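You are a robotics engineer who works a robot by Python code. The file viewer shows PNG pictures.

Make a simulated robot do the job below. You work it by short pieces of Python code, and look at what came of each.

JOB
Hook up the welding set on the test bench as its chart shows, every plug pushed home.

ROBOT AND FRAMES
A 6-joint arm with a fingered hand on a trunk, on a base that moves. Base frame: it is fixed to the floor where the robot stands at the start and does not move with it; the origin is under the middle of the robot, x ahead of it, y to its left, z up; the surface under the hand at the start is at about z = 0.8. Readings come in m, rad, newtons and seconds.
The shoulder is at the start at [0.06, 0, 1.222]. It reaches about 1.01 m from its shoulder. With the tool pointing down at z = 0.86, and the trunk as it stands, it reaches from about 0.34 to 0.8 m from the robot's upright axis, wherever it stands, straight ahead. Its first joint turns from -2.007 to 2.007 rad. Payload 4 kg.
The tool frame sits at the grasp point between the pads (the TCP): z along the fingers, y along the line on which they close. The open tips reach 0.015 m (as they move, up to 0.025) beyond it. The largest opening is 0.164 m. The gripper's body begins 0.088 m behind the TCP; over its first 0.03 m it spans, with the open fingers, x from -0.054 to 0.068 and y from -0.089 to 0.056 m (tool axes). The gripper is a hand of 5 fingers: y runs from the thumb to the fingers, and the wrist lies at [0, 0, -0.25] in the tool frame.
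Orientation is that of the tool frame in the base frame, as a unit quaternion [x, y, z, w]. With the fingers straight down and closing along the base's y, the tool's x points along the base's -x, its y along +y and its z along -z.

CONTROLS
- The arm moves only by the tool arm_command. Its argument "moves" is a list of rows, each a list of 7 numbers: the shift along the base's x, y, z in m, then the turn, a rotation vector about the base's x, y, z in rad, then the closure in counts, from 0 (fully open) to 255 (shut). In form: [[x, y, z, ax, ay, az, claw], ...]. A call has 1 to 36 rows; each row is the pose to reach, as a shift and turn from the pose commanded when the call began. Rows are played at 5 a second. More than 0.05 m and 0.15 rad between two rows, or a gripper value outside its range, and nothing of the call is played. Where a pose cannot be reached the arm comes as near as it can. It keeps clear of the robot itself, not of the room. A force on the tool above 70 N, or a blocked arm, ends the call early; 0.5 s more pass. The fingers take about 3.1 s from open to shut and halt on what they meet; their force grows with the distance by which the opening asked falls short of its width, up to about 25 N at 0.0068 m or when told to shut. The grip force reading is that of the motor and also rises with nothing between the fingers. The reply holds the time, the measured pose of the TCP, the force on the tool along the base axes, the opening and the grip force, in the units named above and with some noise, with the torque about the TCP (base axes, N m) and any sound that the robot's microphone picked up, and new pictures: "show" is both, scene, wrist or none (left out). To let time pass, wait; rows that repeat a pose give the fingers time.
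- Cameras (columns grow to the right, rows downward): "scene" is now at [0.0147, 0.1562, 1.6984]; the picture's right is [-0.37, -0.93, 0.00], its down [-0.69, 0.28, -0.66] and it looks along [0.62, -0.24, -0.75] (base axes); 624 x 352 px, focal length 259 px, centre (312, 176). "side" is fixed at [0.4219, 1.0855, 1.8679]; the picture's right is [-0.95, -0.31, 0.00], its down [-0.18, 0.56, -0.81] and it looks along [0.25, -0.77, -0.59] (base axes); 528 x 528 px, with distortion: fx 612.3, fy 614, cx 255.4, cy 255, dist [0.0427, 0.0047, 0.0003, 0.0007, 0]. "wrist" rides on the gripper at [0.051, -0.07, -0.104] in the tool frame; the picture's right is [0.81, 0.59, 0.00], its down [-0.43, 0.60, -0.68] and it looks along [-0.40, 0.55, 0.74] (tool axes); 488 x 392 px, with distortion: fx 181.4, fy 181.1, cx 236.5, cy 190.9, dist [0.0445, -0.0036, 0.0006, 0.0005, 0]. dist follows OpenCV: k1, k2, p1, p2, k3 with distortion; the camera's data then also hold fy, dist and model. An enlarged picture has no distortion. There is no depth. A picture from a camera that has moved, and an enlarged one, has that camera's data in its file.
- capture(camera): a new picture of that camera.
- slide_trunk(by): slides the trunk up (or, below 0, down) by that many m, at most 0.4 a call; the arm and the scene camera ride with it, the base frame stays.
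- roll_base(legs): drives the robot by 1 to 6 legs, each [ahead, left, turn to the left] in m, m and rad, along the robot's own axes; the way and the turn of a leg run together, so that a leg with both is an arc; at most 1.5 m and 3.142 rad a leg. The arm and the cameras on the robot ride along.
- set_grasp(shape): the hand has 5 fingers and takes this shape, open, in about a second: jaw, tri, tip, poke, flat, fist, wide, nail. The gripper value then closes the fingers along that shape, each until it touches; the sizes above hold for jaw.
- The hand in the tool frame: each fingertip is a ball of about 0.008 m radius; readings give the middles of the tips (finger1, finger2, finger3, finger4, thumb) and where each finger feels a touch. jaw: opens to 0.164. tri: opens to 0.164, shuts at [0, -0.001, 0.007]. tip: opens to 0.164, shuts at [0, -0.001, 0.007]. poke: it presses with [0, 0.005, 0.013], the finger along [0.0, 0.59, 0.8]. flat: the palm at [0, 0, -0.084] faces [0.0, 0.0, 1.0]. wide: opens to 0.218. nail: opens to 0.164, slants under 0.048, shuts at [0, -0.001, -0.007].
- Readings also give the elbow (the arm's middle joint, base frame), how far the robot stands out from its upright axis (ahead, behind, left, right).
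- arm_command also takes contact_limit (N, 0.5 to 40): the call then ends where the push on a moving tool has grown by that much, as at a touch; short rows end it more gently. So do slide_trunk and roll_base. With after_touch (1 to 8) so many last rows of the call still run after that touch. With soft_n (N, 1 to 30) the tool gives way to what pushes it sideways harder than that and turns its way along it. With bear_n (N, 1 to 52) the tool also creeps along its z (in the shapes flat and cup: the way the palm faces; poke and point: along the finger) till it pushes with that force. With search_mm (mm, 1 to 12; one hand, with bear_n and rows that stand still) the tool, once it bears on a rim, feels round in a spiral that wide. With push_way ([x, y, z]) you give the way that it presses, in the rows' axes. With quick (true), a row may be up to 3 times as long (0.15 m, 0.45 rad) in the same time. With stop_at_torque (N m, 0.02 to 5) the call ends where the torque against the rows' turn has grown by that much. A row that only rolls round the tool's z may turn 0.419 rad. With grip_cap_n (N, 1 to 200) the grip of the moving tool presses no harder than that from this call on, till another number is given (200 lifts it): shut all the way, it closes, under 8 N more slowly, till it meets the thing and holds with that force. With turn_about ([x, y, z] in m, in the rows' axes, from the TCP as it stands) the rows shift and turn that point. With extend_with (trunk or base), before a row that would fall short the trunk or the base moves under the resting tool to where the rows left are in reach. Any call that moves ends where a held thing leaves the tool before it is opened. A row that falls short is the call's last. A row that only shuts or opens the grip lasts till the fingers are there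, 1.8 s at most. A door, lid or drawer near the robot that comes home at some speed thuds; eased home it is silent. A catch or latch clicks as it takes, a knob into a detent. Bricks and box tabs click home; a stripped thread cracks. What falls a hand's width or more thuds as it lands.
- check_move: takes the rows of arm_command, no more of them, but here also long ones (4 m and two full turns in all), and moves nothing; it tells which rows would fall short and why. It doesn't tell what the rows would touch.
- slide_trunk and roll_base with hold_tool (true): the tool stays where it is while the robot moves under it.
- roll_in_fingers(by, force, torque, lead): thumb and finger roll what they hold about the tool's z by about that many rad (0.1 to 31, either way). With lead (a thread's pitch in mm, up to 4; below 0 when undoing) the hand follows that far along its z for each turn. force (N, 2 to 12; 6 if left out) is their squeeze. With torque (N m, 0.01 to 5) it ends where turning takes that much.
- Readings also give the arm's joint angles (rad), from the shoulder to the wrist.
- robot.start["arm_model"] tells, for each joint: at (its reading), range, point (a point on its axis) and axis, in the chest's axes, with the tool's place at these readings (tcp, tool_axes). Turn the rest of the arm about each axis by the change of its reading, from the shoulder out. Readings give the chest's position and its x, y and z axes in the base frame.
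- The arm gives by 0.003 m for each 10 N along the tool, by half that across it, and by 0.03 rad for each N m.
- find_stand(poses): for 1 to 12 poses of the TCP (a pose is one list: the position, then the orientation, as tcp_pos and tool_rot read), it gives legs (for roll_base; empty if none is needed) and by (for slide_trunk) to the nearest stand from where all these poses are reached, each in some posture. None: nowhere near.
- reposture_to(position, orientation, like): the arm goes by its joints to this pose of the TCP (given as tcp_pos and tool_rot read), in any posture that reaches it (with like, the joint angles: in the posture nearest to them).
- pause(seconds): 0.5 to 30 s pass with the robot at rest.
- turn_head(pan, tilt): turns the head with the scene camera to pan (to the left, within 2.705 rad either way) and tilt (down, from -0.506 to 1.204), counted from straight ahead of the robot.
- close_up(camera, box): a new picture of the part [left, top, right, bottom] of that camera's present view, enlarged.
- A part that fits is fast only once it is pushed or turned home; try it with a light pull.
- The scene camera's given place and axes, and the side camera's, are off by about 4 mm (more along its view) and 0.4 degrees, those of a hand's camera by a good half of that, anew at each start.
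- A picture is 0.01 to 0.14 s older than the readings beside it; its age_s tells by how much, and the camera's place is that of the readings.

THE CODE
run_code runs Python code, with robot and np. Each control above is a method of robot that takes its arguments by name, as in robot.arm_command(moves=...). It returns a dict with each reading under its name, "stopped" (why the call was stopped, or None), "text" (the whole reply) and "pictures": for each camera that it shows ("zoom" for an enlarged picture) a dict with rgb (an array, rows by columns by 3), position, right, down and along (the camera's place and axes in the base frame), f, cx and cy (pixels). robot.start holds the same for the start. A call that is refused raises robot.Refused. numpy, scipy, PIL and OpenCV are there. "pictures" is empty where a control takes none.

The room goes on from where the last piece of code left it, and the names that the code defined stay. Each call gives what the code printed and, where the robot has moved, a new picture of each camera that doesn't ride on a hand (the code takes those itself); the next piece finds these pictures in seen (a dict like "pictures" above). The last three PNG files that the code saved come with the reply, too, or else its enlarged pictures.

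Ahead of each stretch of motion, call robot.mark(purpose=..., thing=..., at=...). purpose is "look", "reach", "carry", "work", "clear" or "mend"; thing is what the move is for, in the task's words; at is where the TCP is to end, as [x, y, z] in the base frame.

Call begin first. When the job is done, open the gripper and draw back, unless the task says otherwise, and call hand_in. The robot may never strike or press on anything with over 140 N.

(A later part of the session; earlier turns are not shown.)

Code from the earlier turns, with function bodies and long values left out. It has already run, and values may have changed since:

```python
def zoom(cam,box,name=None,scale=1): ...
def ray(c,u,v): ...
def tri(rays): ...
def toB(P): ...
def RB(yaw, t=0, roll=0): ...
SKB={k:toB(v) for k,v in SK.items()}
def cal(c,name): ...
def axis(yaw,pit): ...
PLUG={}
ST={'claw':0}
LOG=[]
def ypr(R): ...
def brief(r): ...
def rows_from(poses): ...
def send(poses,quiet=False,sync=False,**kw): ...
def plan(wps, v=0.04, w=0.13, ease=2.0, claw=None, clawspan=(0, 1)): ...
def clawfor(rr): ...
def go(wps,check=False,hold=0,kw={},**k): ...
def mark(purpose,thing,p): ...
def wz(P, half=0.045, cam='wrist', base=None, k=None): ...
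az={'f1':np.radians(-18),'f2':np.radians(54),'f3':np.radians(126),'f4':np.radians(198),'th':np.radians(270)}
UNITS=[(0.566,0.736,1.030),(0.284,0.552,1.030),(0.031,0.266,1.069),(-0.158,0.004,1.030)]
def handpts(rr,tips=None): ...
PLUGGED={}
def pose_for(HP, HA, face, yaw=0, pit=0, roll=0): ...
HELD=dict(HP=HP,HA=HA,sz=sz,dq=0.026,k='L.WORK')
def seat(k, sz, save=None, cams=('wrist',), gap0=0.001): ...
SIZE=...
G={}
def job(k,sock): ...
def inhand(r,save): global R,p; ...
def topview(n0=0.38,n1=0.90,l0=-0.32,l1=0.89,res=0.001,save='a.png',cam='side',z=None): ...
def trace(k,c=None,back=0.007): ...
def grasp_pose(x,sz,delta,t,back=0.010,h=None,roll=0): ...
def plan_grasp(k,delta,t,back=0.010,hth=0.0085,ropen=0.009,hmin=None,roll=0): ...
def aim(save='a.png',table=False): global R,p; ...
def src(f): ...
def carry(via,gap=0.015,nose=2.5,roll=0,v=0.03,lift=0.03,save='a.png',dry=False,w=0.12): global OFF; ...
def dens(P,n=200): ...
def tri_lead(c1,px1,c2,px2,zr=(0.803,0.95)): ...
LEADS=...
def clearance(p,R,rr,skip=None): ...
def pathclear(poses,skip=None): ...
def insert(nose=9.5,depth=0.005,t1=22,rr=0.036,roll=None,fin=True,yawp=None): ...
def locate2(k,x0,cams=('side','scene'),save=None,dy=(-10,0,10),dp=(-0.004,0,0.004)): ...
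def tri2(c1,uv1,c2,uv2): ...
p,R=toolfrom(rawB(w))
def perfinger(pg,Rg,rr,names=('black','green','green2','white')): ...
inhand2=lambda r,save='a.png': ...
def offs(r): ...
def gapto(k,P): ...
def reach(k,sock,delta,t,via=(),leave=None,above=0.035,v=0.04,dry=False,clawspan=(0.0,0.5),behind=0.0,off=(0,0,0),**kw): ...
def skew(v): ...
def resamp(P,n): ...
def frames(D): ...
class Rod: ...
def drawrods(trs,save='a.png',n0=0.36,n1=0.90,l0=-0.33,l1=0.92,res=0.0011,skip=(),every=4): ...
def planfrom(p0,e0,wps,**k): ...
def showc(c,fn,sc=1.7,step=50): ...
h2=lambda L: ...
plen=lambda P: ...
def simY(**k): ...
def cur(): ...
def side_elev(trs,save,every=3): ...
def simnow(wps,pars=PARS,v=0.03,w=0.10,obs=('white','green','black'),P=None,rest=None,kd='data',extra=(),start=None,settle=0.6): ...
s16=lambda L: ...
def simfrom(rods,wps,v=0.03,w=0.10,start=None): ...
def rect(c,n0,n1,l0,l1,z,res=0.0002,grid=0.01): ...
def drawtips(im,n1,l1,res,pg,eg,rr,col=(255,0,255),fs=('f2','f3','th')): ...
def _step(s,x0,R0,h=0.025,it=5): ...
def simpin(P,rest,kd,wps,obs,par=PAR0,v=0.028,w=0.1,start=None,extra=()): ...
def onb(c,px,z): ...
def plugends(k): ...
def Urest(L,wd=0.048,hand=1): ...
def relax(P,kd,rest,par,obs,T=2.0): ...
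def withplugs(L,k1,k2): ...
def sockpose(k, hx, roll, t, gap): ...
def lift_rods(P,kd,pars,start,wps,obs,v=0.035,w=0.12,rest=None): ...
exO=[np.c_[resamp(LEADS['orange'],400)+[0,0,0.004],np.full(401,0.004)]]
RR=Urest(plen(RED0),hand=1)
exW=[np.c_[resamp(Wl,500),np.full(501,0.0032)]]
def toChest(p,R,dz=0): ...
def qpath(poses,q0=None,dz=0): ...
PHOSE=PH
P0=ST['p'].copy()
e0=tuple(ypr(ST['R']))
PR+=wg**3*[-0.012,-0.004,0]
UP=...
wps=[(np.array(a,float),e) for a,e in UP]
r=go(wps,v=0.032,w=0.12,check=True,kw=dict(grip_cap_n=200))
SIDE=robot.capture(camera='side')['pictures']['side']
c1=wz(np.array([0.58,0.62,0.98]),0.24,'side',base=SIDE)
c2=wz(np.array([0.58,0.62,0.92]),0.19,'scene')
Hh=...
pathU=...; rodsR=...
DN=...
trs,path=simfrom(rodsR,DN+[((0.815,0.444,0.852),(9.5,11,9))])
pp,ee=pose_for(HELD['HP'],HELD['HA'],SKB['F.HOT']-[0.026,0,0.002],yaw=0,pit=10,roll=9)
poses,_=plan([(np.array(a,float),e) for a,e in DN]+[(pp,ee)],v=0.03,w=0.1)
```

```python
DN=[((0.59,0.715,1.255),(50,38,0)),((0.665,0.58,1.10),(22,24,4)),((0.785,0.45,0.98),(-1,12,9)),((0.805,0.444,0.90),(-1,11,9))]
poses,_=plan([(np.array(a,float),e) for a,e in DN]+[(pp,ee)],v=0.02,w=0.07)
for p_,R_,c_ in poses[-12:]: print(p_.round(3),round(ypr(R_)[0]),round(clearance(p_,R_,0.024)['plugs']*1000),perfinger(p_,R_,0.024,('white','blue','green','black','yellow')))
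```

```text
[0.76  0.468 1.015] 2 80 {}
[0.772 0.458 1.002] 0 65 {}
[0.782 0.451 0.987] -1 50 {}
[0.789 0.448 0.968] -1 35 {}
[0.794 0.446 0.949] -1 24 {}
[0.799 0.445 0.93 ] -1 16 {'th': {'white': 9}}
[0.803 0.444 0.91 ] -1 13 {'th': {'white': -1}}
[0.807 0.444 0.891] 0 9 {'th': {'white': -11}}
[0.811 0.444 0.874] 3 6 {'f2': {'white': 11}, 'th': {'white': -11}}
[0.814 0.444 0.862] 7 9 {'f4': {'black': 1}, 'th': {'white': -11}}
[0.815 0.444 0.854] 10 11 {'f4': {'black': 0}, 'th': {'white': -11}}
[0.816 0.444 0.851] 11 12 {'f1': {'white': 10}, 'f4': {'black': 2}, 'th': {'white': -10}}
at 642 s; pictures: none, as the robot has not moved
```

```python
r=carry(DN,nose=10,gap=0.012,v=0.024,w=0.09,lift=0,roll=9,save='c.png'); print(offs(r))
SIDE=robot.capture(camera='side')['pictures']['side']; topview(0.38,0.90,0.1,0.89,0.0008,save='a.png')
c1=wz(np.array([0.78,0.45,0.88]),0.13,'side',base=SIDE); showc(c1,'b.png',1.5)
```

```text
31 end [0.8161 0.4439 0.851 ] [11.1 12.7  9. ] {'table': (25, 27), 'unit': (16, 27), 'plugs': (7, 24), 'white': (-12, 25), 'blue': (30, 27), 'black': (0, 26), 'green': (17, 27), 'yellow': (11, 22)}
t 653.3 p [0.8142 0.4447 0.8491] ytr [11.1 12.7  8.7] F [ 0.4 -0.4  1.1] w 0.0282 g 0.0 | touch: [-, [0.0092, 0.0177, 0.0067], [-0.0086, 0.0189, 0.0075], -, -] ; joints allow a turn about the tool's z of: [3.316, -2.618]
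[[0.0135, 0.0187, 0.0071], [-0.014, 0.018, 0.0071]]
hand [-4.2 42.2  4.7] [-0.149  0.989  0.016] | inl 0.98 n 47 | yaw/pit [ 0.8 10.2]
OFF [0.2 0.  0.2] sd [0.1 0.1 0.1] {'C.HOT': (17, 0.2), 'F.HOT': (90, 0.07), 'F.GAS': (42, 0.07), 'F.WELD': (16, 0.12)}
   -> tip-S [-13.2   1.   -1.4]
dq 24.1
[-0.4  0.4]
at 653 s; pictures: scene, side, c.png, a.png, b.png
```

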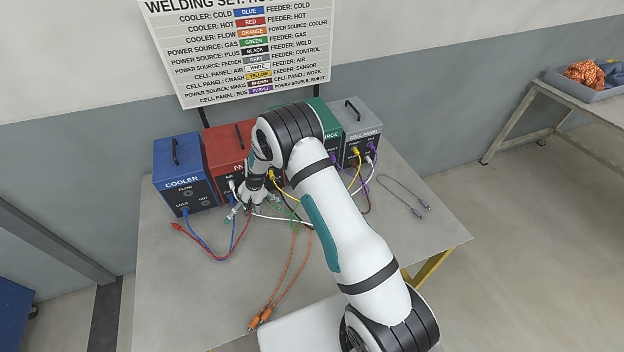

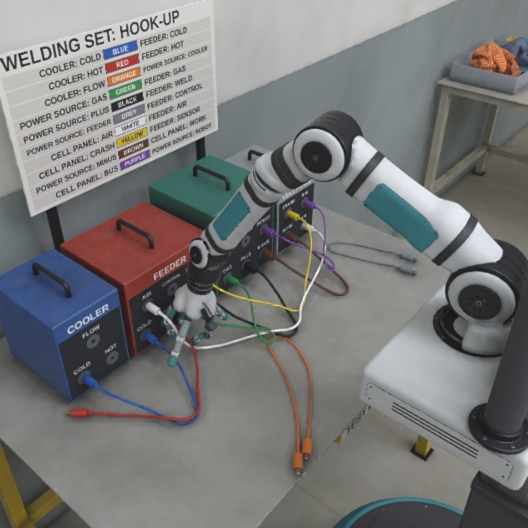

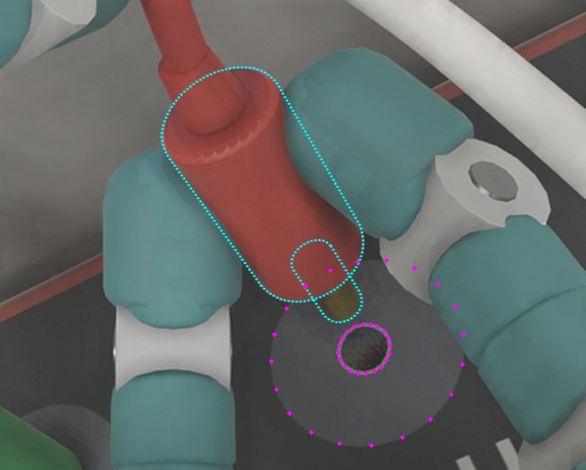

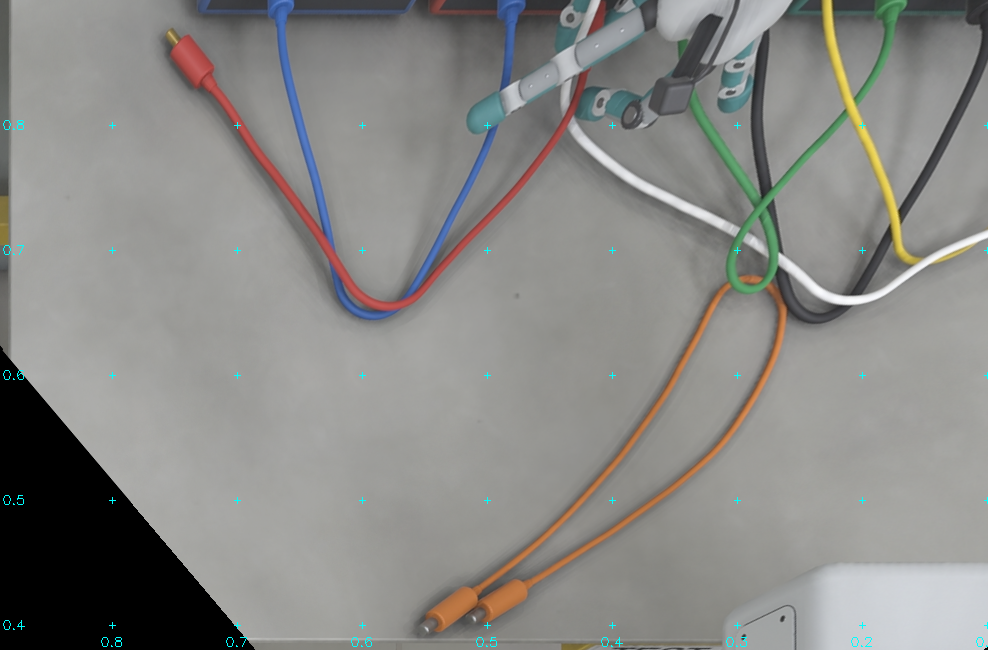

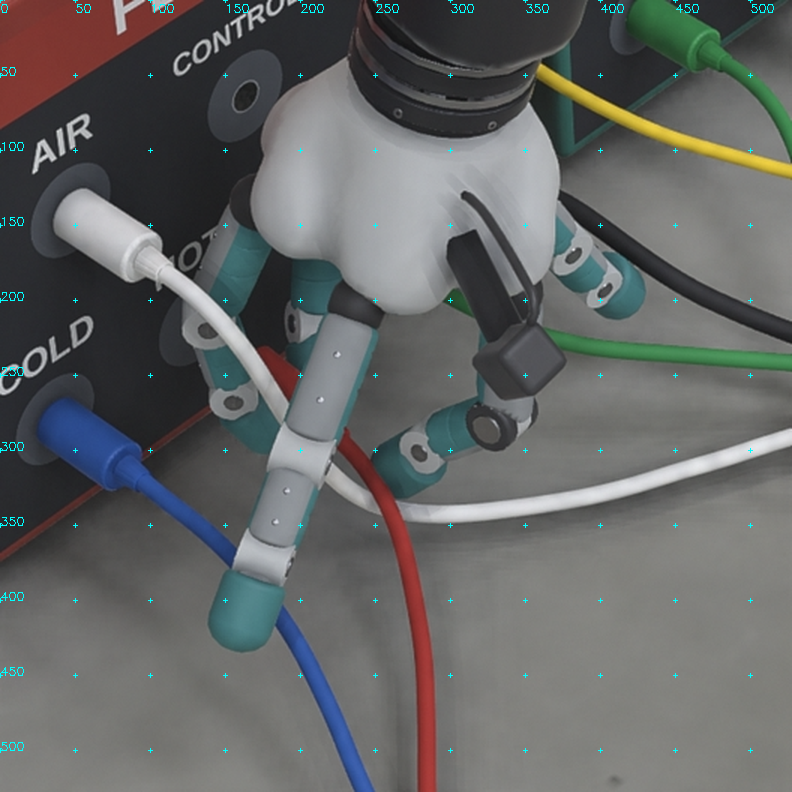

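```python
insert(nose=9.5,depth=0.006,t1=22,roll=9)
```

```text
t 655.0 p [0.8249 0.4464 0.8532] ytr [ 9.9 12.   8.8] F [-1.1  0.8 -0.4] w 0.0282 g 0.1 | touch: [-, [0.0086, 0.0179, 0.0071], [-0.0091, 0.018, 0.0065], -, -] ; joints allow a turn about the tool's z of: [3.316, -2.618]
hand [-4.1 42.2  4.7] [-0.144  0.989  0.012] | inl 1.00 n 50 | yaw/pit [-0.   9.7]
OFF [ 0.5 -0.2  0.6] sd [0.2 0.1 0.1] {'F.COLD': (21, 0.03), 'F.HOT': (44, 0.03), 'F.GAS': (52, 0.04)}
   -> tip-S [-4.5  0.8  0.8]
knuckle room 8.5
t 657.0 p [0.8321 0.4454 0.8516] ytr [10.2 11.7  8.8] F [-3.4 -0.2  0.4] w 0.0281 g 0.1 | touch: [-, [0.0085, 0.0163, 0.0061], [-0.0093, 0.0181, 0.0061], -, -] ; joints allow a turn about the tool's z of: [3.142, -2.618] ; stopped in row 6: the force on the tool changed by as much as was asked; the commanded pose now lies on the row's line, as far along as the tool got
[[0.013, 0.0183, 0.0062], [-0.0129, 0.0169, 0.006]]
OFF [ 0.8 -0.7 -0.1] sd [0.1 0.  0.1] {'C.HOT': (27, 0.13), 'F.COLD': (25, 0.12), 'F.HOT': (35, 0.04), 'F.GAS': (66, 0.05)}
hand [-4.3 41.7  4.2] [-0.151  0.988 -0.037] | inl 0.96 n 45 | face gap 9.9, axis at panel [-0.  -0.7] yaw/pit [-0.7 12.1]
t 658.7 p [0.8367 0.4463 0.8531] ytr [10.3 21.8  8.8] F [-3.   1.  -2.2] w 0.028 g 0.1 | touch: [-, [0.0078, 0.0162, 0.0057], [-0.0104, 0.0159, 0.006], -, -] ; joints allow a turn about the tool's z of: [3.665, -2.443]
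[[0.0133, 0.017, 0.0065], [-0.0145, 0.0155, 0.0054]]
   moment at socket [-0.02  0.06 -0.02]
OFF [ 0.  -0.5 -0.3] sd [0.1 0.1 0.1] {'F.COLD': (25, 0.04), 'F.HOT': (26, 0.04), 'F.GAS': (65, 0.04), 'P.GAS': (17, 0.12)}
hand [-4.9 38.5 10.9] [-0.163  0.945  0.285] | inl 1.00 n 40 | face gap 6.7, axis at panel [-0.   0.1] yaw/pit [0.1 3.5]
t 660.4 p [0.8445 0.4459 0.8543] ytr [10.  22.1  8.9] F [-16.1   0.9  -1.4] w 0.0284 g 0.0 | touch: [-, [0.0089, 0.0144, 0.0056], [-0.01, 0.0141, 0.0056], -, -] ; joints allow a turn about the tool's z of: [3.491, -2.443]
[[0.0126, 0.0145, 0.0049], [-0.014, 0.0138, 0.0069]]
   moment at socket [ 0.06 -0.22 -0.22]
t 661.5 p [0.8447 0.4462 0.8542] ytr [ 9.6 22.6  9. ] F [-21.9   1.3  -1.4] w 0.0271 g 0.1 | touch: [-, [0.0076, 0.0145, 0.0051], [-0.0098, 0.0151, 0.0065], -, -] ; joints allow a turn about the tool's z of: [3.665, -2.443] ; heard: snap
[[0.0134, 0.0169, 0.0054], [-0.014, 0.0138, 0.0069]]
   moment at socket [ 0.1  -0.43 -0.42]
knuckle?
OFF [ 0.8  0.6 -0.3] sd [0.1 0.1 0.1] {'F.COLD': (32, 0.09), 'F.HOT': (23, 0.08), 'F.GAS': (65, 0.04), 'P.GAS': (30, 0.17)}
hand [-5.2 36.9 11.2] [-0.168  0.934  0.314] | inl 1.00 n 39 | face gap 0.1, axis at panel [ 0.2 -0.1] yaw/pit [-0.7  2.5]
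t 663.8 p [0.8323 0.4437 0.853 ] ytr [ 9.6 22.3  9.2] F [-1.3 -4.  -1.8] w 0.0543 g 0.1 | mean force: [-6.91, 0.09, -4.52] ; touch: [-, [0.0069, 0.0335, 0.0085], [-0.0113, 0.0343, 0.0138], -, -] ; joints allow a turn about the tool's z of: [3.665, -2.269]
[[0.0126, 0.035, 0.0072], [-0.0153, 0.0328, 0.0082]]
664.3 [[0.0153, 0.0265, 0.0048], [-0.0153, 0.0328, 0.0082]] [-2.4 -2.3 -2.4] True False
664.8 [[0.0198, 0.0226, 0.0054], [-0.0161, 0.0325, 0.0057]] [-3.1 -2.3 -2.9] True False
665.3 [[0.0209, 0.0282, 0.0071], [-0.0176, 0.0314, 0.0061]] [-0.8  0.9 -1. ] True False
665.8 [[0.0209, 0.0282, 0.0071], [-0.0204, 0.0284, 0.0067]] [-1.4  0.1  0.8] True False
666.3 [[0.0209, 0.0282, 0.0071], [-0.0222, 0.0289, 0.0071]] [-0.5 -0.5  0.7] True False
OFF [ 0.7  0.4 -0.3] sd [0.1 0.  0.1] {'C.HOT': (23, 0.15), 'F.COLD': (34, 0.11), 'F.HOT': (34, 0.06), 'F.GAS': (66, 0.06)}
F.HOT face-S [-0.3  0.3  0.4] [-1.5 -0.2] inl 1.00 n 87
15 ['L.WORK', 'P.MINUS', 'F.COLD', 'C.COLD', 'L.AIR', 'F.AIR', 'P.ROBOT', 'L.BUS', 'F.WELD', 'P.PLUS', 'F.GAS', 'P.GAS', 'F.SENSOR', 'L.CRASH', 'F.HOT']
at 666 s; pictures: scene, side, c.png, b.png, a.png
```

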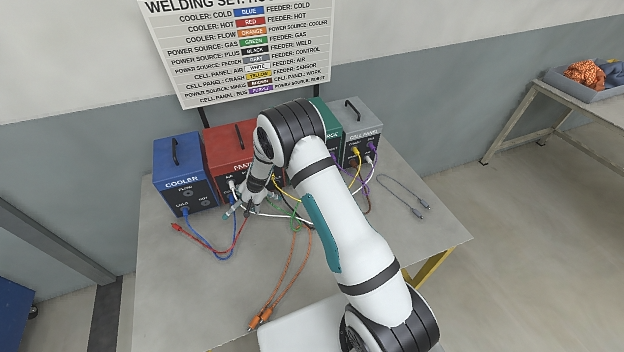

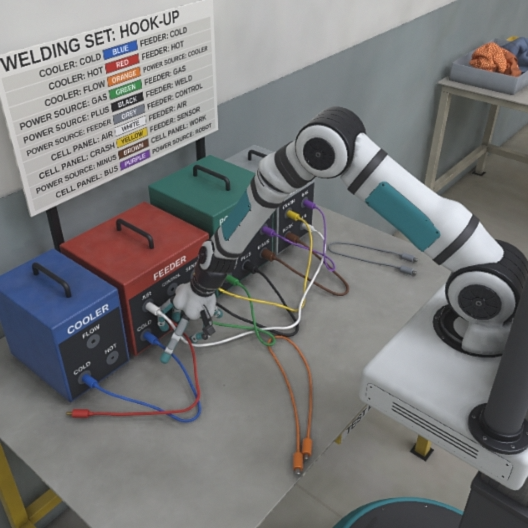

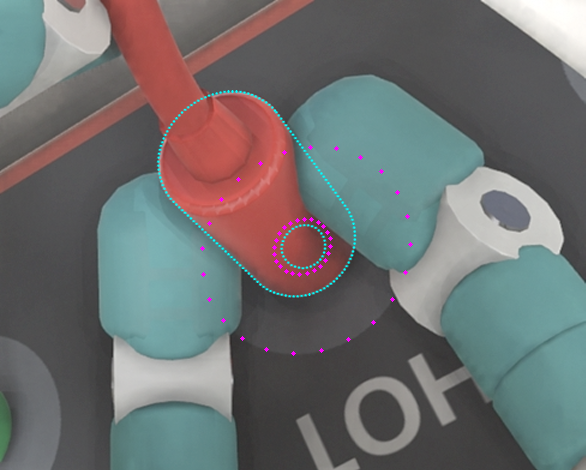

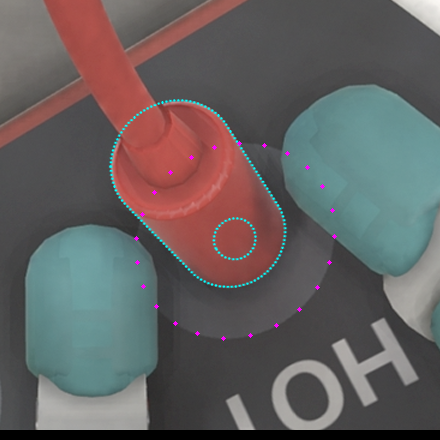

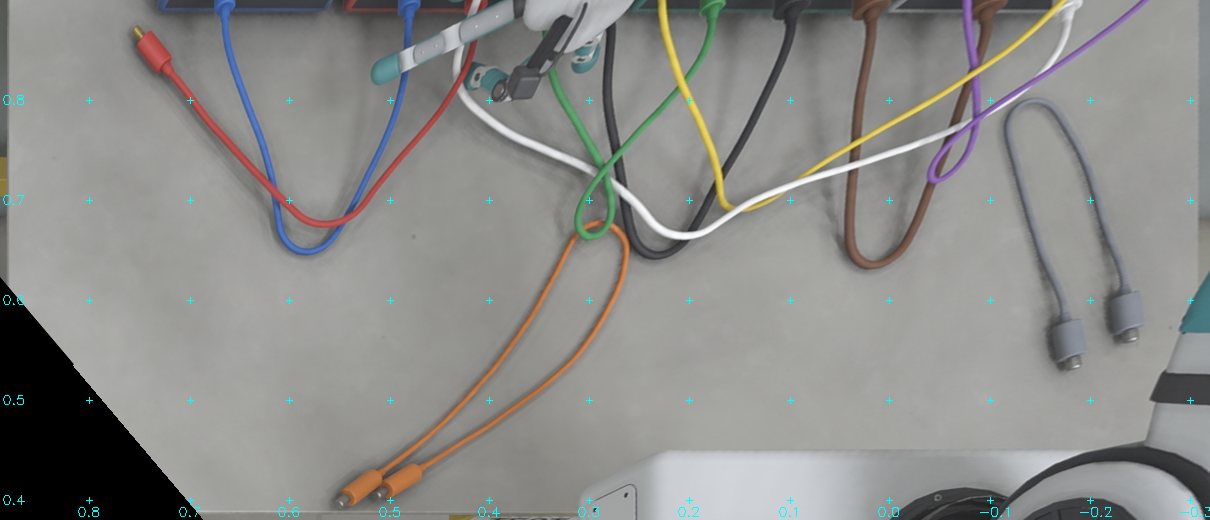

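```python
r=robot.pause(seconds=0.5); LOG.append(r); print(r.get('touch'),r['fingertips'],np.round(toB(r['wrist_force']),1))
for k in('F.GAS','F.COLD'): seat(k,SIZE['hose'],None,cams=('wrist',))
seat('F.AIR',SIZE['hose'],None,cams=('side',))
im=locate2('red2',[.863,.746,35],save='a.png'); trace('red2'); print(UNITS)
c1=wz(np.array([0.79,0.68,0.83]),0.15,'side',base=SIDE); c2=wz(np.array([0.77,0.62,0.83]),0.13,'scene'); showc(c1,'b.png',2); showc(c2,'c.png',2)
```

```text
None [[0.1135, -0.0356, -0.0106], [0.0209, 0.0282, 0.0071], [-0.0211, 0.0291, 0.0064], [-0.1111, -0.0367, -0.0105], [-0.0001, -0.0351, 0.007]] [-0.2  0.8 -0.3]
F.GAS face-S [-0.3 -0.   0. ] [1.4 0.8] inl 1.00 n 100
F.COLD face-S [-0.4 -0.3  0.3] [-0.6  1.5] inl 0.98 n 66
F.AIR face-S [-1.   0.7  0.7] [-0.4  1.6] inl 1.00 n 102
red2 [0.8592 0.748  0.8114] [38.3 -0.2] inl 0.91 n 232
lead offset (left +) behind Q: {22: -1.0, 32: -2.3, 42: -3.0, 52: -3.5, 62: -3.8, 72: -4.5, 82: -5.0}
[(0.566, 0.736, 1.03), (0.284, 0.552, 1.03), (0.031, 0.266, 1.069), (-0.158, 0.004, 1.03)]
at 667 s; pictures: scene, side, a.png, b.png, c.png
```

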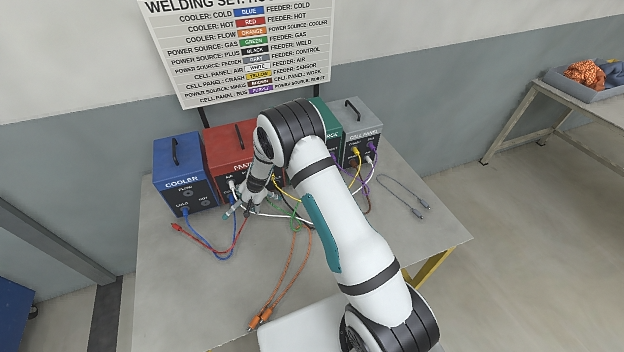

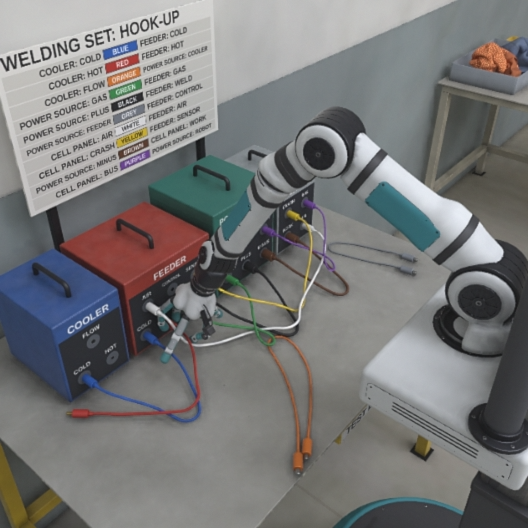

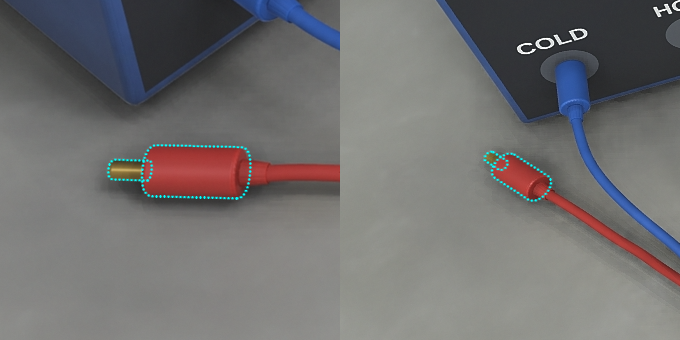

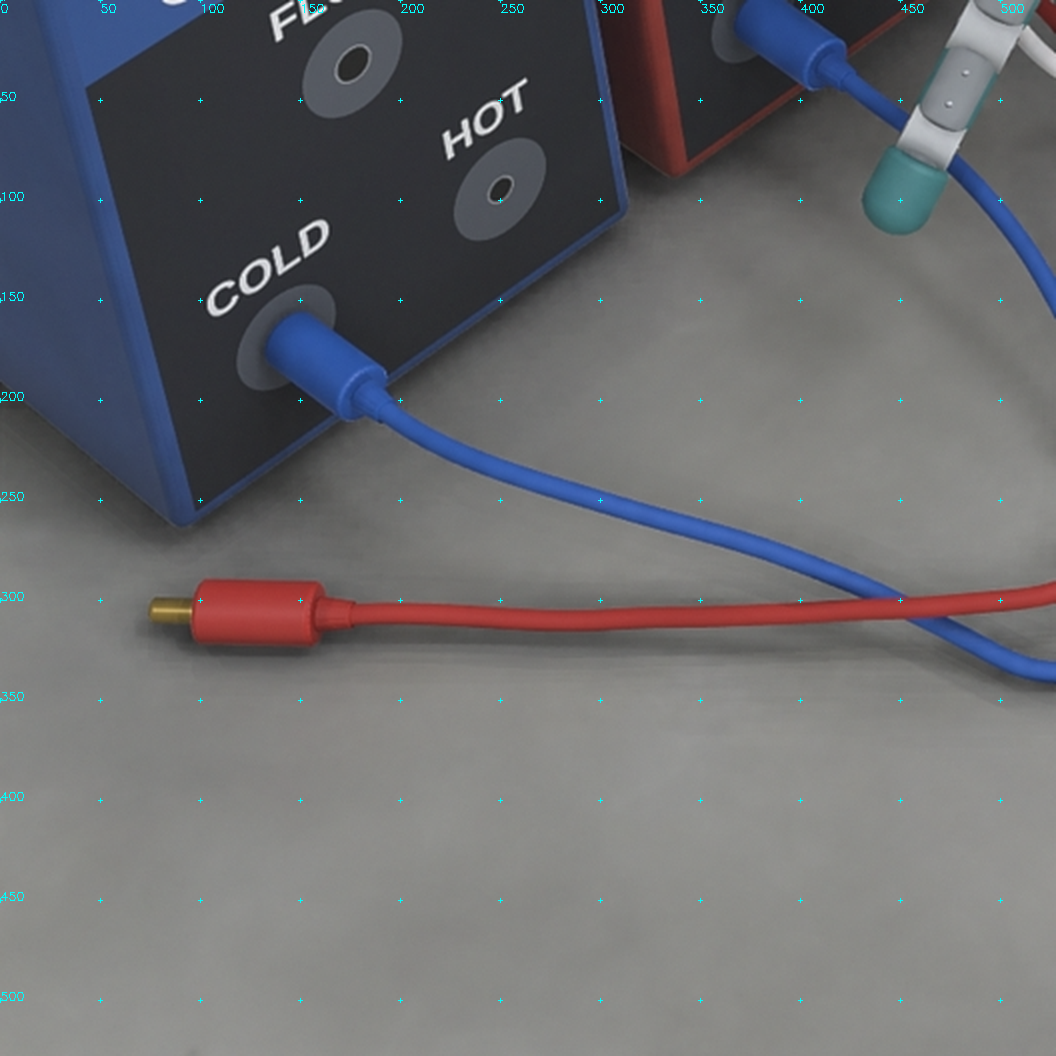

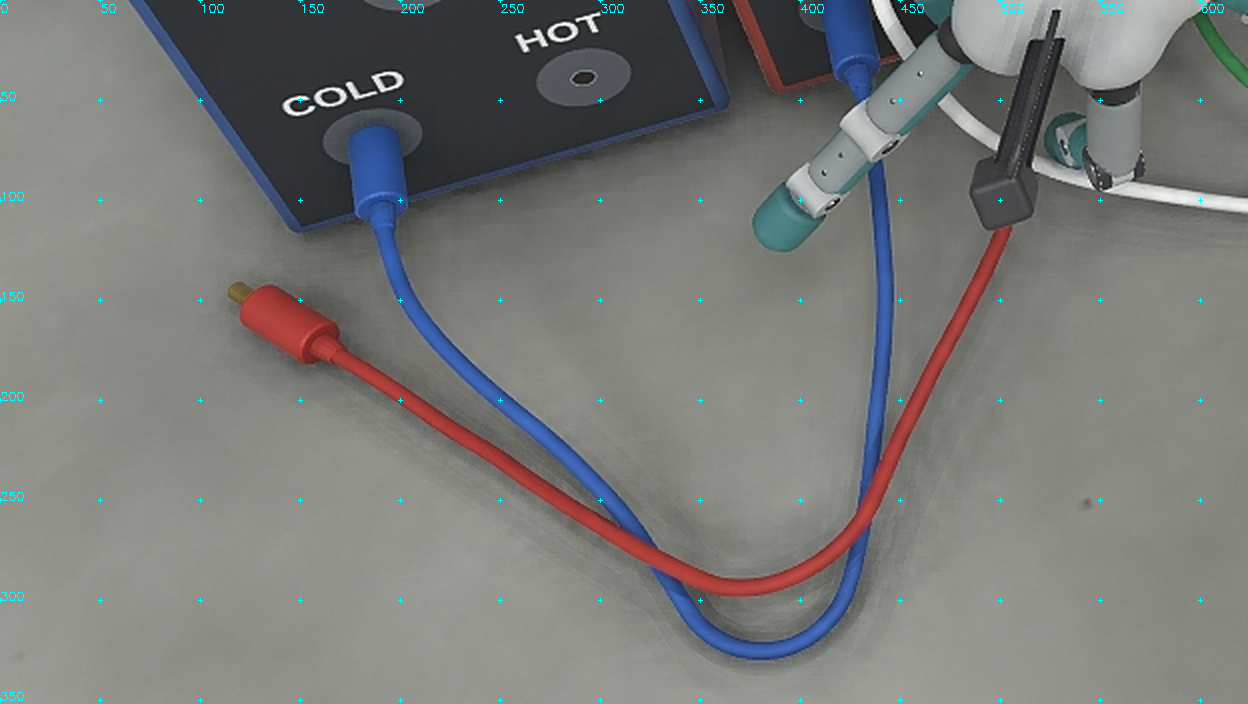

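```python
Bl2=tri_lead(c1,h2([(395,410),(480,460),(600,503),(750,547),(880,595),(1000,657)]),c2,[h2([(385,230),(405,300),(460,370),(540,435),(610,500),(665,570),(710,635)])],zr=(0.803,0.87)); print(Bl2.round(3))
old=LEADS['blue']; LEADS['blue']=dens(np.vstack([old[0],old[8],old[16],(0.75,0.525,0.829),(0.70,0.54,0.813),(0.66,0.565,0.808),(0.652,0.59,0.808),Bl2[::-1,:3][1:-1],old[-1]]),120)
x,sz=PLUG['red2']; a=axis(x[3],0); lf=np.array([-a[1],a[0],0])
for sh,bk in((0,0),(0.015,0),(0.03,0),(0,0.015)):
  for dl in(-25,-18,-11,11):
    for roll in(0,-6):
        xx=x.copy(); xx[:3]+=lf*sh-a*bk; xx[3]+=sh/0.25
        pg,eg,rc=grasp_pose(xx,sz,dl,0,back=0.008,h=0.009,roll=roll); ro=rc+0.006; cl=clearance(pg,RB(*eg),ro)
        print(sh,bk,dl,roll,'unit %.0f plugs %.0f'%(cl['unit']*1000,cl['plugs']*1000),perfinger(pg,RB(*eg),ro,('blue',)))
```

```text
[[0.837 0.687 0.859 0.581]
 [0.805 0.683 0.857 0.133]
 [0.773 0.668 0.85  0.322]
 [0.74  0.644 0.835 0.21 ]
 [0.708 0.625 0.822 0.082]
 [0.675 0.611 0.809 0.489]]
0 0 -25 0 unit 1 plugs -5 {}
0 0 -25 -6 unit 2 plugs -0 {}
0 0 -18 0 unit -3 plugs -0 {}
0 0 -18 -6 unit -1 plugs 4 {}
0 0 -11 0 unit -6 plugs 5 {}
0 0 -11 -6 unit -3 plugs 9 {}
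0 0 11 0 unit -11 plugs 21 {'th': {'blue': -9}}
0 0 11 -6 unit -9 plugs 23 {'th': {'blue': -12}}
0.015 0 -25 0 unit 7 plugs 7 {}
0.015 0 -25 -6 unit 9 plugs 12 {}
0.015 0 -18 0 unit 4 plugs 12 {}
0.015 0 -18 -6 unit 6 plugs 17 {}
0.015 0 -11 0 unit 2 plugs 18 {}
0.015 0 -11 -6 unit 4 plugs 22 {}
0.015 0 11 0 unit -10 plugs 14 {'th': {'blue': -8}}
0.015 0 11 -6 unit -8 plugs 16 {'th': {'blue': -4}}
0.03 0 -25 0 unit 14 plugs 20 {'f4': {'blue': 10}}
0.03 0 -25 -6 unit 16 plugs 25 {'f4': {'blue': 11}}
0.03 0 -18 0 unit 11 plugs 20 {}
0.03 0 -18 -6 unit 14 plugs 22 {}
0.03 0 -11 0 unit 9 plugs 16 {}
0.03 0 -11 -6 unit 13 plugs 17 {}
0.03 0 11 0 unit -8 plugs 4 {'th': {'blue': 1}}
0.03 0 11 -6 unit -6 plugs 6 {'th': {'blue': 5}}
0 0.015 -25 0 unit 13 plugs -10 {'f3': {'blue': -2}}
0 0.015 -25 -6 unit 14 plugs -10 {'f3': {'blue': -1}}
0 0.015 -18 0 unit 9 plugs -9 {'f3': {'blue': 3}}
0 0.015 -18 -6 unit 11 plugs -5 {'f3': {'blue': 4}}
0 0.015 -11 0 unit 6 plugs -4 {'f3': {'blue': 8}, 'th': {'blue': 11}}
0 0.015 -11 -6 unit 9 plugs -0 {'f3': {'blue': 9}}
0 0.015 11 0 unit 1 plugs 12 {'th': {'blue': -6}}
0 0.015 11 -6 unit 3 plugs 14 {'th': {'blue': -9}}
at 667 s; pictures: none, as the robot has not moved
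```

```python
LEADS['red']=dens([(0.849,.448,.857),(0.81,.452,.857),(0.77,.47,.85),(0.72,.515,.835),(0.68,.55,.823),(0.672,.585,.82),(0.70,.622,.824),(0.76,.672,.815),(0.80,.70,.811),(0.825,.721,.811)],120)
ST['yaw']=ypr(ST['R'])[0]
LV=[(ST['p']+[-0.016,-0.001,0.016],(5,20,9)),(ST['p']+[-0.033,-0.001,0.06],(-1,16,9)),((0.775,0.47,0.975),(2,10,4))]
VIA=[((0.785,0.66,0.965),(16,2,-4)),((0.806,0.728,0.91),(21,0,-6))]
offL=lf*0.0085
pg,eg=plan_grasp('red2',-17,0,back=0.008,ropen=0.006,roll=-6,hth=0.009)
poses,_=plan(LV+[(np.array(a_),e_) for a_,e_ in VIA]+[(pg+[0,0,0.035]+offL-a*0.003,eg),(pg+offL-a*0.003,eg)],v=0.02,w=0.1)
for p_,R_,c_ in poses[:9]+poses[-9:]:
    cl=clearance(p_,R_,0.0345); print(p_.round(3),round(ypr(R_)[0]),'unit %.0f plugs %.0f tab %.0f'%(cl['unit']*1000,cl['plugs']*1000,cl['table']*1000),perfinger(p_,R_,0.0345,('blue','green','black','yellow','red')))
```

```text
grasp [0.8173 0.7239 0.8178] [21.3  0.  -6. ] h 9.0 rc 27.2 thumb at 16.1
[0.829 0.446 0.859] 9 unit 6 plugs 1 tab 27 {'f3': {'red': 10}, 'f4': {'black': 3}, 'th': {'red': 6}}
[0.819 0.445 0.87 ] 6 unit 17 plugs 0 tab 39 {'f4': {'black': 3}, 'th': {'red': 1}}
[0.81  0.445 0.888] 2 unit 27 plugs 4 tab 58 {'th': {'red': 10}}
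[0.804 0.445 0.907] -1 unit 34 plugs 8 tab 78 {}
[0.797 0.446 0.925] -1 unit 39 plugs 12 tab 98 {}
[0.789 0.45  0.943] 0 unit 46 plugs 15 tab 117 {}
[0.781 0.456 0.96 ] 0 unit 52 plugs 23 tab 135 {}
[0.775 0.468 0.975] 2 unit 56 plugs 33 tab 151 {}
[0.775 0.488 0.975] 4 unit 53 plugs 36 tab 152 {}
[0.795 0.702 0.946] 19 unit 21 plugs 70 tab 127 {}
[0.8   0.716 0.933] 20 unit 16 plugs 58 tab 114 {}
[0.805 0.727 0.917] 21 unit 11 plugs 46 tab 97 {}
[0.807 0.728 0.898] 21 unit 8 plugs 30 tab 78 {}
[0.809 0.729 0.878] 21 unit 6 plugs 18 tab 58 {}
[0.81  0.729 0.858] 21 unit 6 plugs 12 tab 38 {}
[0.81  0.729 0.838] 21 unit 6 plugs 10 tab 18 {}
[0.81  0.729 0.823] 21 unit 6 plugs 10 tab 3 {'f3': {'red': 7}}
[0.81  0.729 0.818] 21 unit 6 plugs 9 tab -2 {'f3': {'red': 6}}
at 667 s; pictures: none, as the robot has not moved
```

```python
def plugclear(p_,R_,rr):
    H=handpts(rr); P=p_+H[:,:3]@R_.T; out={}
    for k,rb in PLUGGED.items():
        S=SKB[k]; rad=np.hypot(P[:,1]-S[1],P[:,2]-S[2])
        d=np.min([np.hypot(np.maximum(rad-r_,0),np.maximum(S[0]-L_-P[:,0],0))-H[:,3] for L_,r_ in((0.0345,rb),(0.048,0.005))],0)
        if d.min()<0.012: out[k]=(round(d.min()*1000),(list(az)+['palm']*9)[d.argmin()//15])
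    return out
LV=[(ST['p']+[-0.02,-0.001,0.012],(6,21,11)),(ST['p']+[-0.036,-0.001,0.06],(-1,16,10)),((0.775,0.47,0.975),(2,10,4))]
poses,_=plan(LV,v=0.012,w=0.1)
for p_,R_,c_ in [(ST['p'],ST['R'],0)]+poses[:9]: print(p_.round(3),round(ypr(R_)[0]),plugclear(p_,R_,0.0355),perfinger(p_,R_,0.0345,('blue','green','black','yellow','red')))
```

```text
[0.833 0.446 0.856] 10 {'F.AIR': (3, 'f2'), 'F.HOT': (0, 'f3')} {'f3': {'red': 11}, 'f4': {'black': 5}, 'th': {'red': 8}}
[0.831 0.446 0.857] 10 {'F.AIR': (4, 'f2'), 'F.HOT': (0, 'f3')} {'f3': {'red': 10}, 'f4': {'black': 5}, 'th': {'red': 8}}
[0.822 0.445 0.861] 8 {'F.AIR': (3, 'f2'), 'F.HOT': (2, 'f3')} {'f2': {'red': 11}, 'f3': {'red': 8}, 'f4': {'black': 4}, 'th': {'red': 6}}
[0.813 0.445 0.868] 6 {'F.AIR': (4, 'f2'), 'F.HOT': (7, 'f3')} {'f3': {'red': 11}, 'f4': {'black': 4}, 'th': {'red': 3}}
[0.808 0.445 0.879] 4 {'F.AIR': (6, 'f2')} {'f4': {'green': 11}, 'th': {'red': 6}}
[0.804 0.445 0.89 ] 2 {'F.AIR': (8, 'f2')} {}
[0.801 0.445 0.902] 0 {'F.AIR': (8, 'f2')} {}
[0.798 0.445 0.913] -1 {'F.AIR': (9, 'f2')} {}
[0.794 0.446 0.925] -1 {} {}
[0.79  0.448 0.936] -1 {} {}
at 667 s; pictures: none, as the robot has not moved
```

```python
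r=reach('red2','C.HOT',-17,0,via=VIA,leave=LV,back=0.008,ropen=0.006,roll=-6,hth=0.009,behind=0.003,off=offL,v=0.03,clawspan=(0.4,0.8))
```

```text
grasp [0.8173 0.7239 0.8178] [21.3  0.  -6. ] h 9.0 rc 27.2 thumb at 16.1
19 {'table': (33, 16), 'unit': (6, 16), 'plugs': (8, 0), 'white': (-7, 0), 'blue': (17, 16), 'black': (35, 0), 'green': (24, 0), 'yellow': (16, 1), 'red': (23, 0)} at grasp {'table': (-2, 0), 'unit': (-1, 0), 'plugs': (5, 0), 'blue': (19, 0), 'red': (5, 0)}
would fall short: row 20 (row 20: the arm is stretched; short by 0.025 m and 0.0 rad; the last pose is in reach with the trunk moved by -0.05 m; with extend_with the robot looks for a place from which the rows are in reach)
fingertips at the last pose, as now bent (base frame): [[0.995, 0.476, 0.817], [1.058, 0.382, 0.809], [1.058, 0.34, 0.814], [0.992, 0.253, 0.839], [0.995, 0.362, 0.811]]
at 667 s; pictures: scene, side
```

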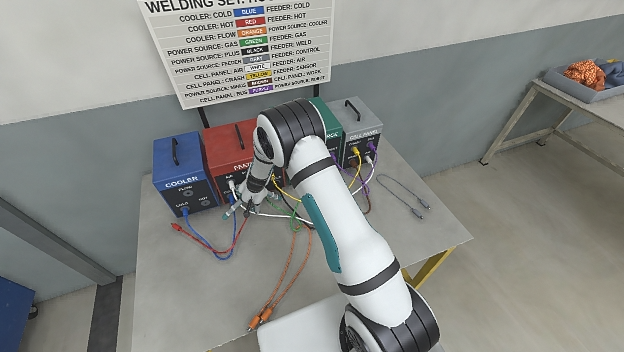

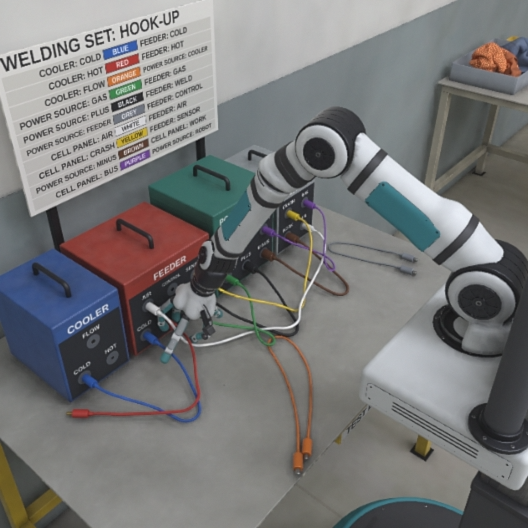

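```python
c1=cal(zoom('side',[320,280,528,488]),'side'); c2=cal(zoom('scene',[230,240,430,352]),'scene'); showc(c1,'a.png',1.7); showc(c2,'b.png',1.7)
print(LOG[-1]['stands out'],LOG[-1]['chest position'],LOG[-1]['trunk travel left (down, up)'])
```

```text
[0.739, 0.314, 0.312, 0.309] [0.251, 0.2089, 1.2228] [-0.75, 0.24]
at 667 s; pictures: a.png, b.png
```

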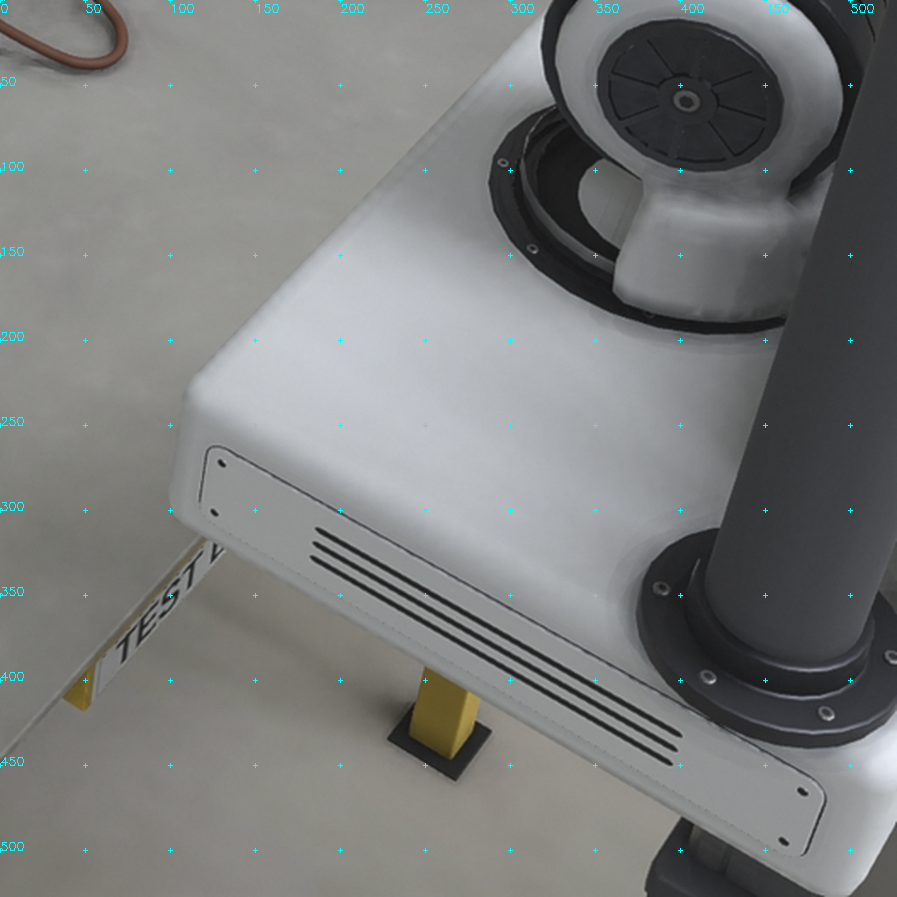

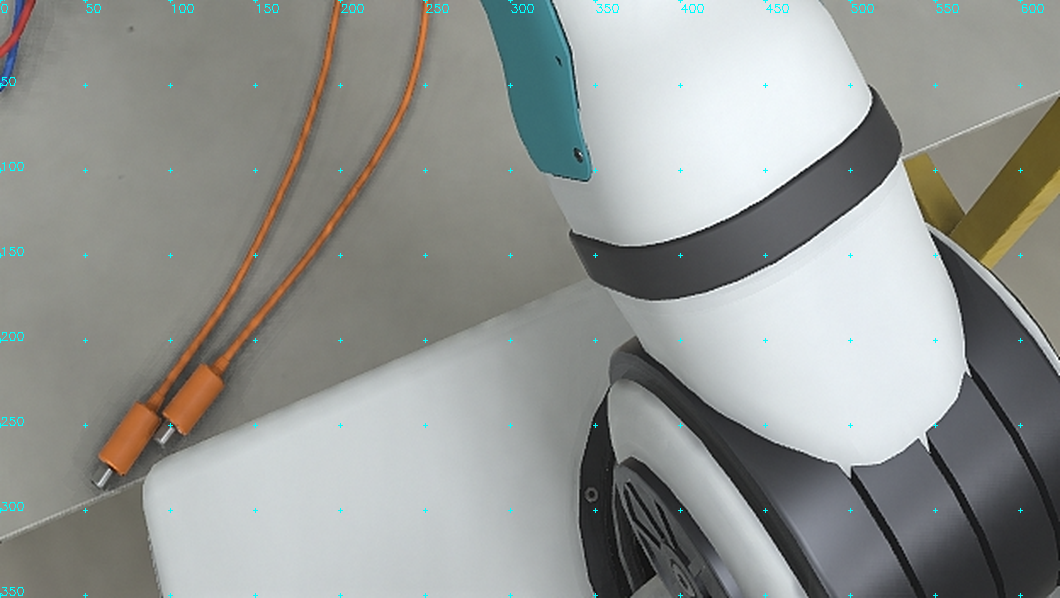

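```python
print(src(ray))
Pc,er=tri([ray(c1,195/1.7,385/1.7),ray(c2,152/1.7,472/1.7)]); print(Pc,er)
o,d=ray(c1,178/1.7,520/1.7); s_=np.linalg.lstsq(d[:2,None],(Pc-o)[:2],rcond=None)[0][0]; print(o+d*s_)
```

```text
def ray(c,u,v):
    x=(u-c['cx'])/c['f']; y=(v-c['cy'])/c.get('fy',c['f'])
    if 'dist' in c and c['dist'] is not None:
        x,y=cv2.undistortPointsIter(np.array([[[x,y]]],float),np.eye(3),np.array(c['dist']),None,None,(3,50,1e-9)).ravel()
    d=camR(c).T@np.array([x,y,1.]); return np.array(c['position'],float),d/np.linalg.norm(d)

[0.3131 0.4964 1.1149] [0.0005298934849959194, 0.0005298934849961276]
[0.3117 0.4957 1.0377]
at 667 s; pictures: none, as the robot has not moved
```

```python
for dz in(0,-0.04,-0.06,-0.08,-0.1): print(dz,qpath([(pg+offL+[0,0,h],RB(*eg)) for h in(0.12,0.035,0)],dz=dz).round(2).tolist())
```

```text
0 [[-0.67, 1.35, 0.5, -0.1, 1.32, 0.32, 0.0], [-0.67, 1.62, 0.21, -0.1, 1.35, 0.32, 0.0], [-0.67, 1.66, 0.21, -0.1, 1.29, 0.33, 0.01]]
-0.04 [[-0.67, 1.29, 0.52, -0.1, 1.36, 0.32, 0.0], [-0.67, 1.45, 0.43, -0.1, 1.29, 0.33, 0.0], [-0.67, 1.58, 0.26, -0.1, 1.33, 0.32, 0.0]]
-0.06 [[-0.67, 1.26, 0.51, -0.1, 1.39, 0.32, 0.0], [-0.67, 1.4, 0.47, -0.1, 1.3, 0.33, 0.0], [-0.67, 1.49, 0.39, -0.1, 1.29, 0.33, 0.0]]
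-0.08 [[-0.67, 1.23, 0.52, -0.1, 1.41, 0.31, 0.0], [-0.67, 1.36, 0.5, -0.1, 1.31, 0.33, 0.0], [-0.67, 1.43, 0.45, -0.1, 1.29, 0.33, 0.0]]
-0.1 [[-0.67, 1.19, 0.56, -0.1, 1.41, 0.31, 0.0], [-0.67, 1.32, 0.51, -0.1, 1.33, 0.32, 0.0], [-0.67, 1.39, 0.48, -0.1, 1.3, 0.33, 0.0]]
at 667 s; pictures: none, as the robot has not moved
```

```python
job('red2','C.HOT'); pg,eg=plan_grasp('red2',-17,0,back=0.008,ropen=0.006,roll=-6,hth=0.009)
wps=LV+[(np.array([0.785,0.64,0.972]),(15,3,-3)),(pg+offL-a*0.003+[0,0,0.105],eg)]
mark('reach',G['thing'],pg); r=go(wps,v=0.03,claw=clawfor(G['ro']),clawspan=(0.4,0.8),check=True)
if r is not None and not r['stopped']:
    r=robot.slide_trunk(by=-0.07); LOG.append(r); brief(r); ST['p']=ST['p']+[0,0,-0.07]; aim()
```

```text
grasp [0.8173 0.7239 0.8178] [21.3  0.  -6. ] h 9.0 rc 27.2 thumb at 16.1
t 671.4 p [0.8117 0.7284 0.9246] ytr [21.1  0.  -5.7] F [ 0.1 -0.1  0.1] w 0.0508 g 0.0 | joints allow a turn about the tool's z of: [2.618, -3.316]
t 672.8 p [0.8107 0.7277 0.8543] ytr [21.1  0.  -5.7] F [-0.1 -0.2  0. ] w 0.0508 g 0.0 | 
aim red2 d [ 1.6  0.6 -2.5] [-0.1 -0.2] inl 1.00 n 82 track [ 1.3 -1.3  0.5] [-0.2  0.1  0.2]
at 673 s; pictures: scene, side, a.png
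```

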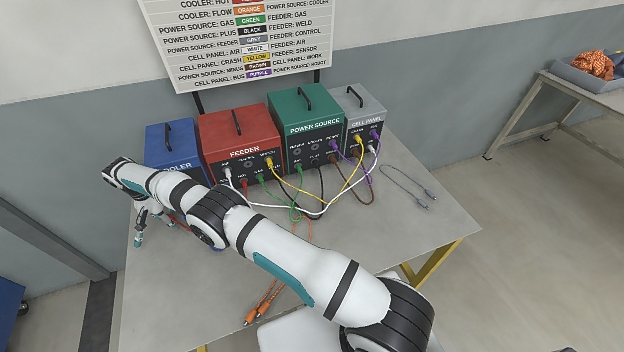

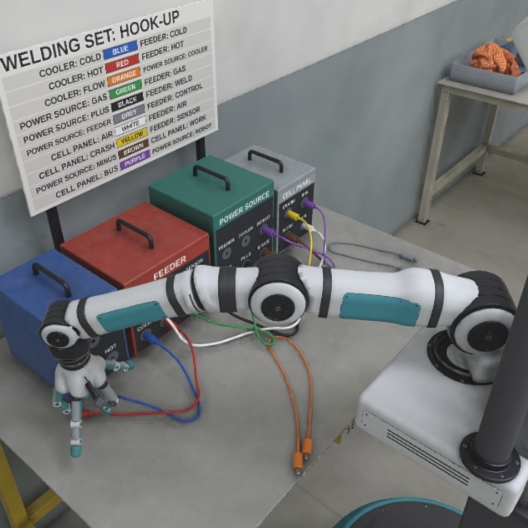

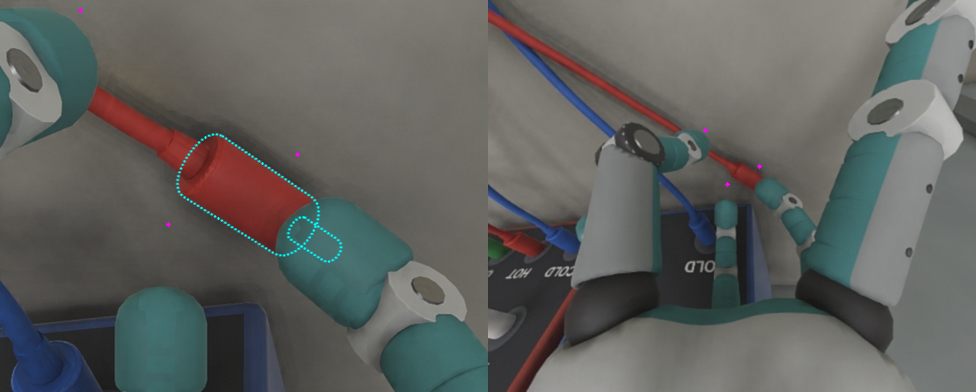

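```python
pgd=G['pg']-G['perr']*0.5+lf*0.008-a*0.002; pgd[2]=0.8168; Rg=RB(*G['eg']); print(pgd,ST['p'],{k:round(v*1000) for k,v in clearance(pgd,Rg,G['ro']).items() if v<0.02})
mark('reach',G['thing'],pgd)
r=send([(np.r_[pgd[:2],pgd[2]+h],Rg,ST['claw']) for h in(0.029,0.022,0.016,0.011,0.007,0.003,0.001,0,0)],contact_limit=4); ST['yaw']=G['eg'][0]
PLUG['red2']=(G['x']+np.r_[lf*0.004,0,0],PLUG['red2'][1]); aim(); G['d']=(G['pg']-p)@R; print(np.round(G['d']*1000,1),np.degrees(G['x'][3]))
```

```text
[0.8117 0.7302 0.8168] [0.8097 0.7287 0.8528] {'table': -3, 'unit': 4, 'plugs': 11, 'red': 7}
t 675.2 p [0.814  0.7297 0.8172] ytr [21.1  0.  -5.7] F [-0.   0.1 -0.2] w 0.0506 g 0.0 | touch: [-, [0.0219, 0.0228, 0.0146], -, -, -] ; joints allow a turn about the tool's z of: [2.618, -3.316]
aim red2 d [ 2.4 -1.4  2. ] [-1.1 -0.6] inl 0.98 n 81 track [ 3.7 -0.5  1. ] [0.  0.1 0.3]
[-3.6  1.7  0.4] 37.14084298880128
at 675 s; pictures: scene, side, a.png
```

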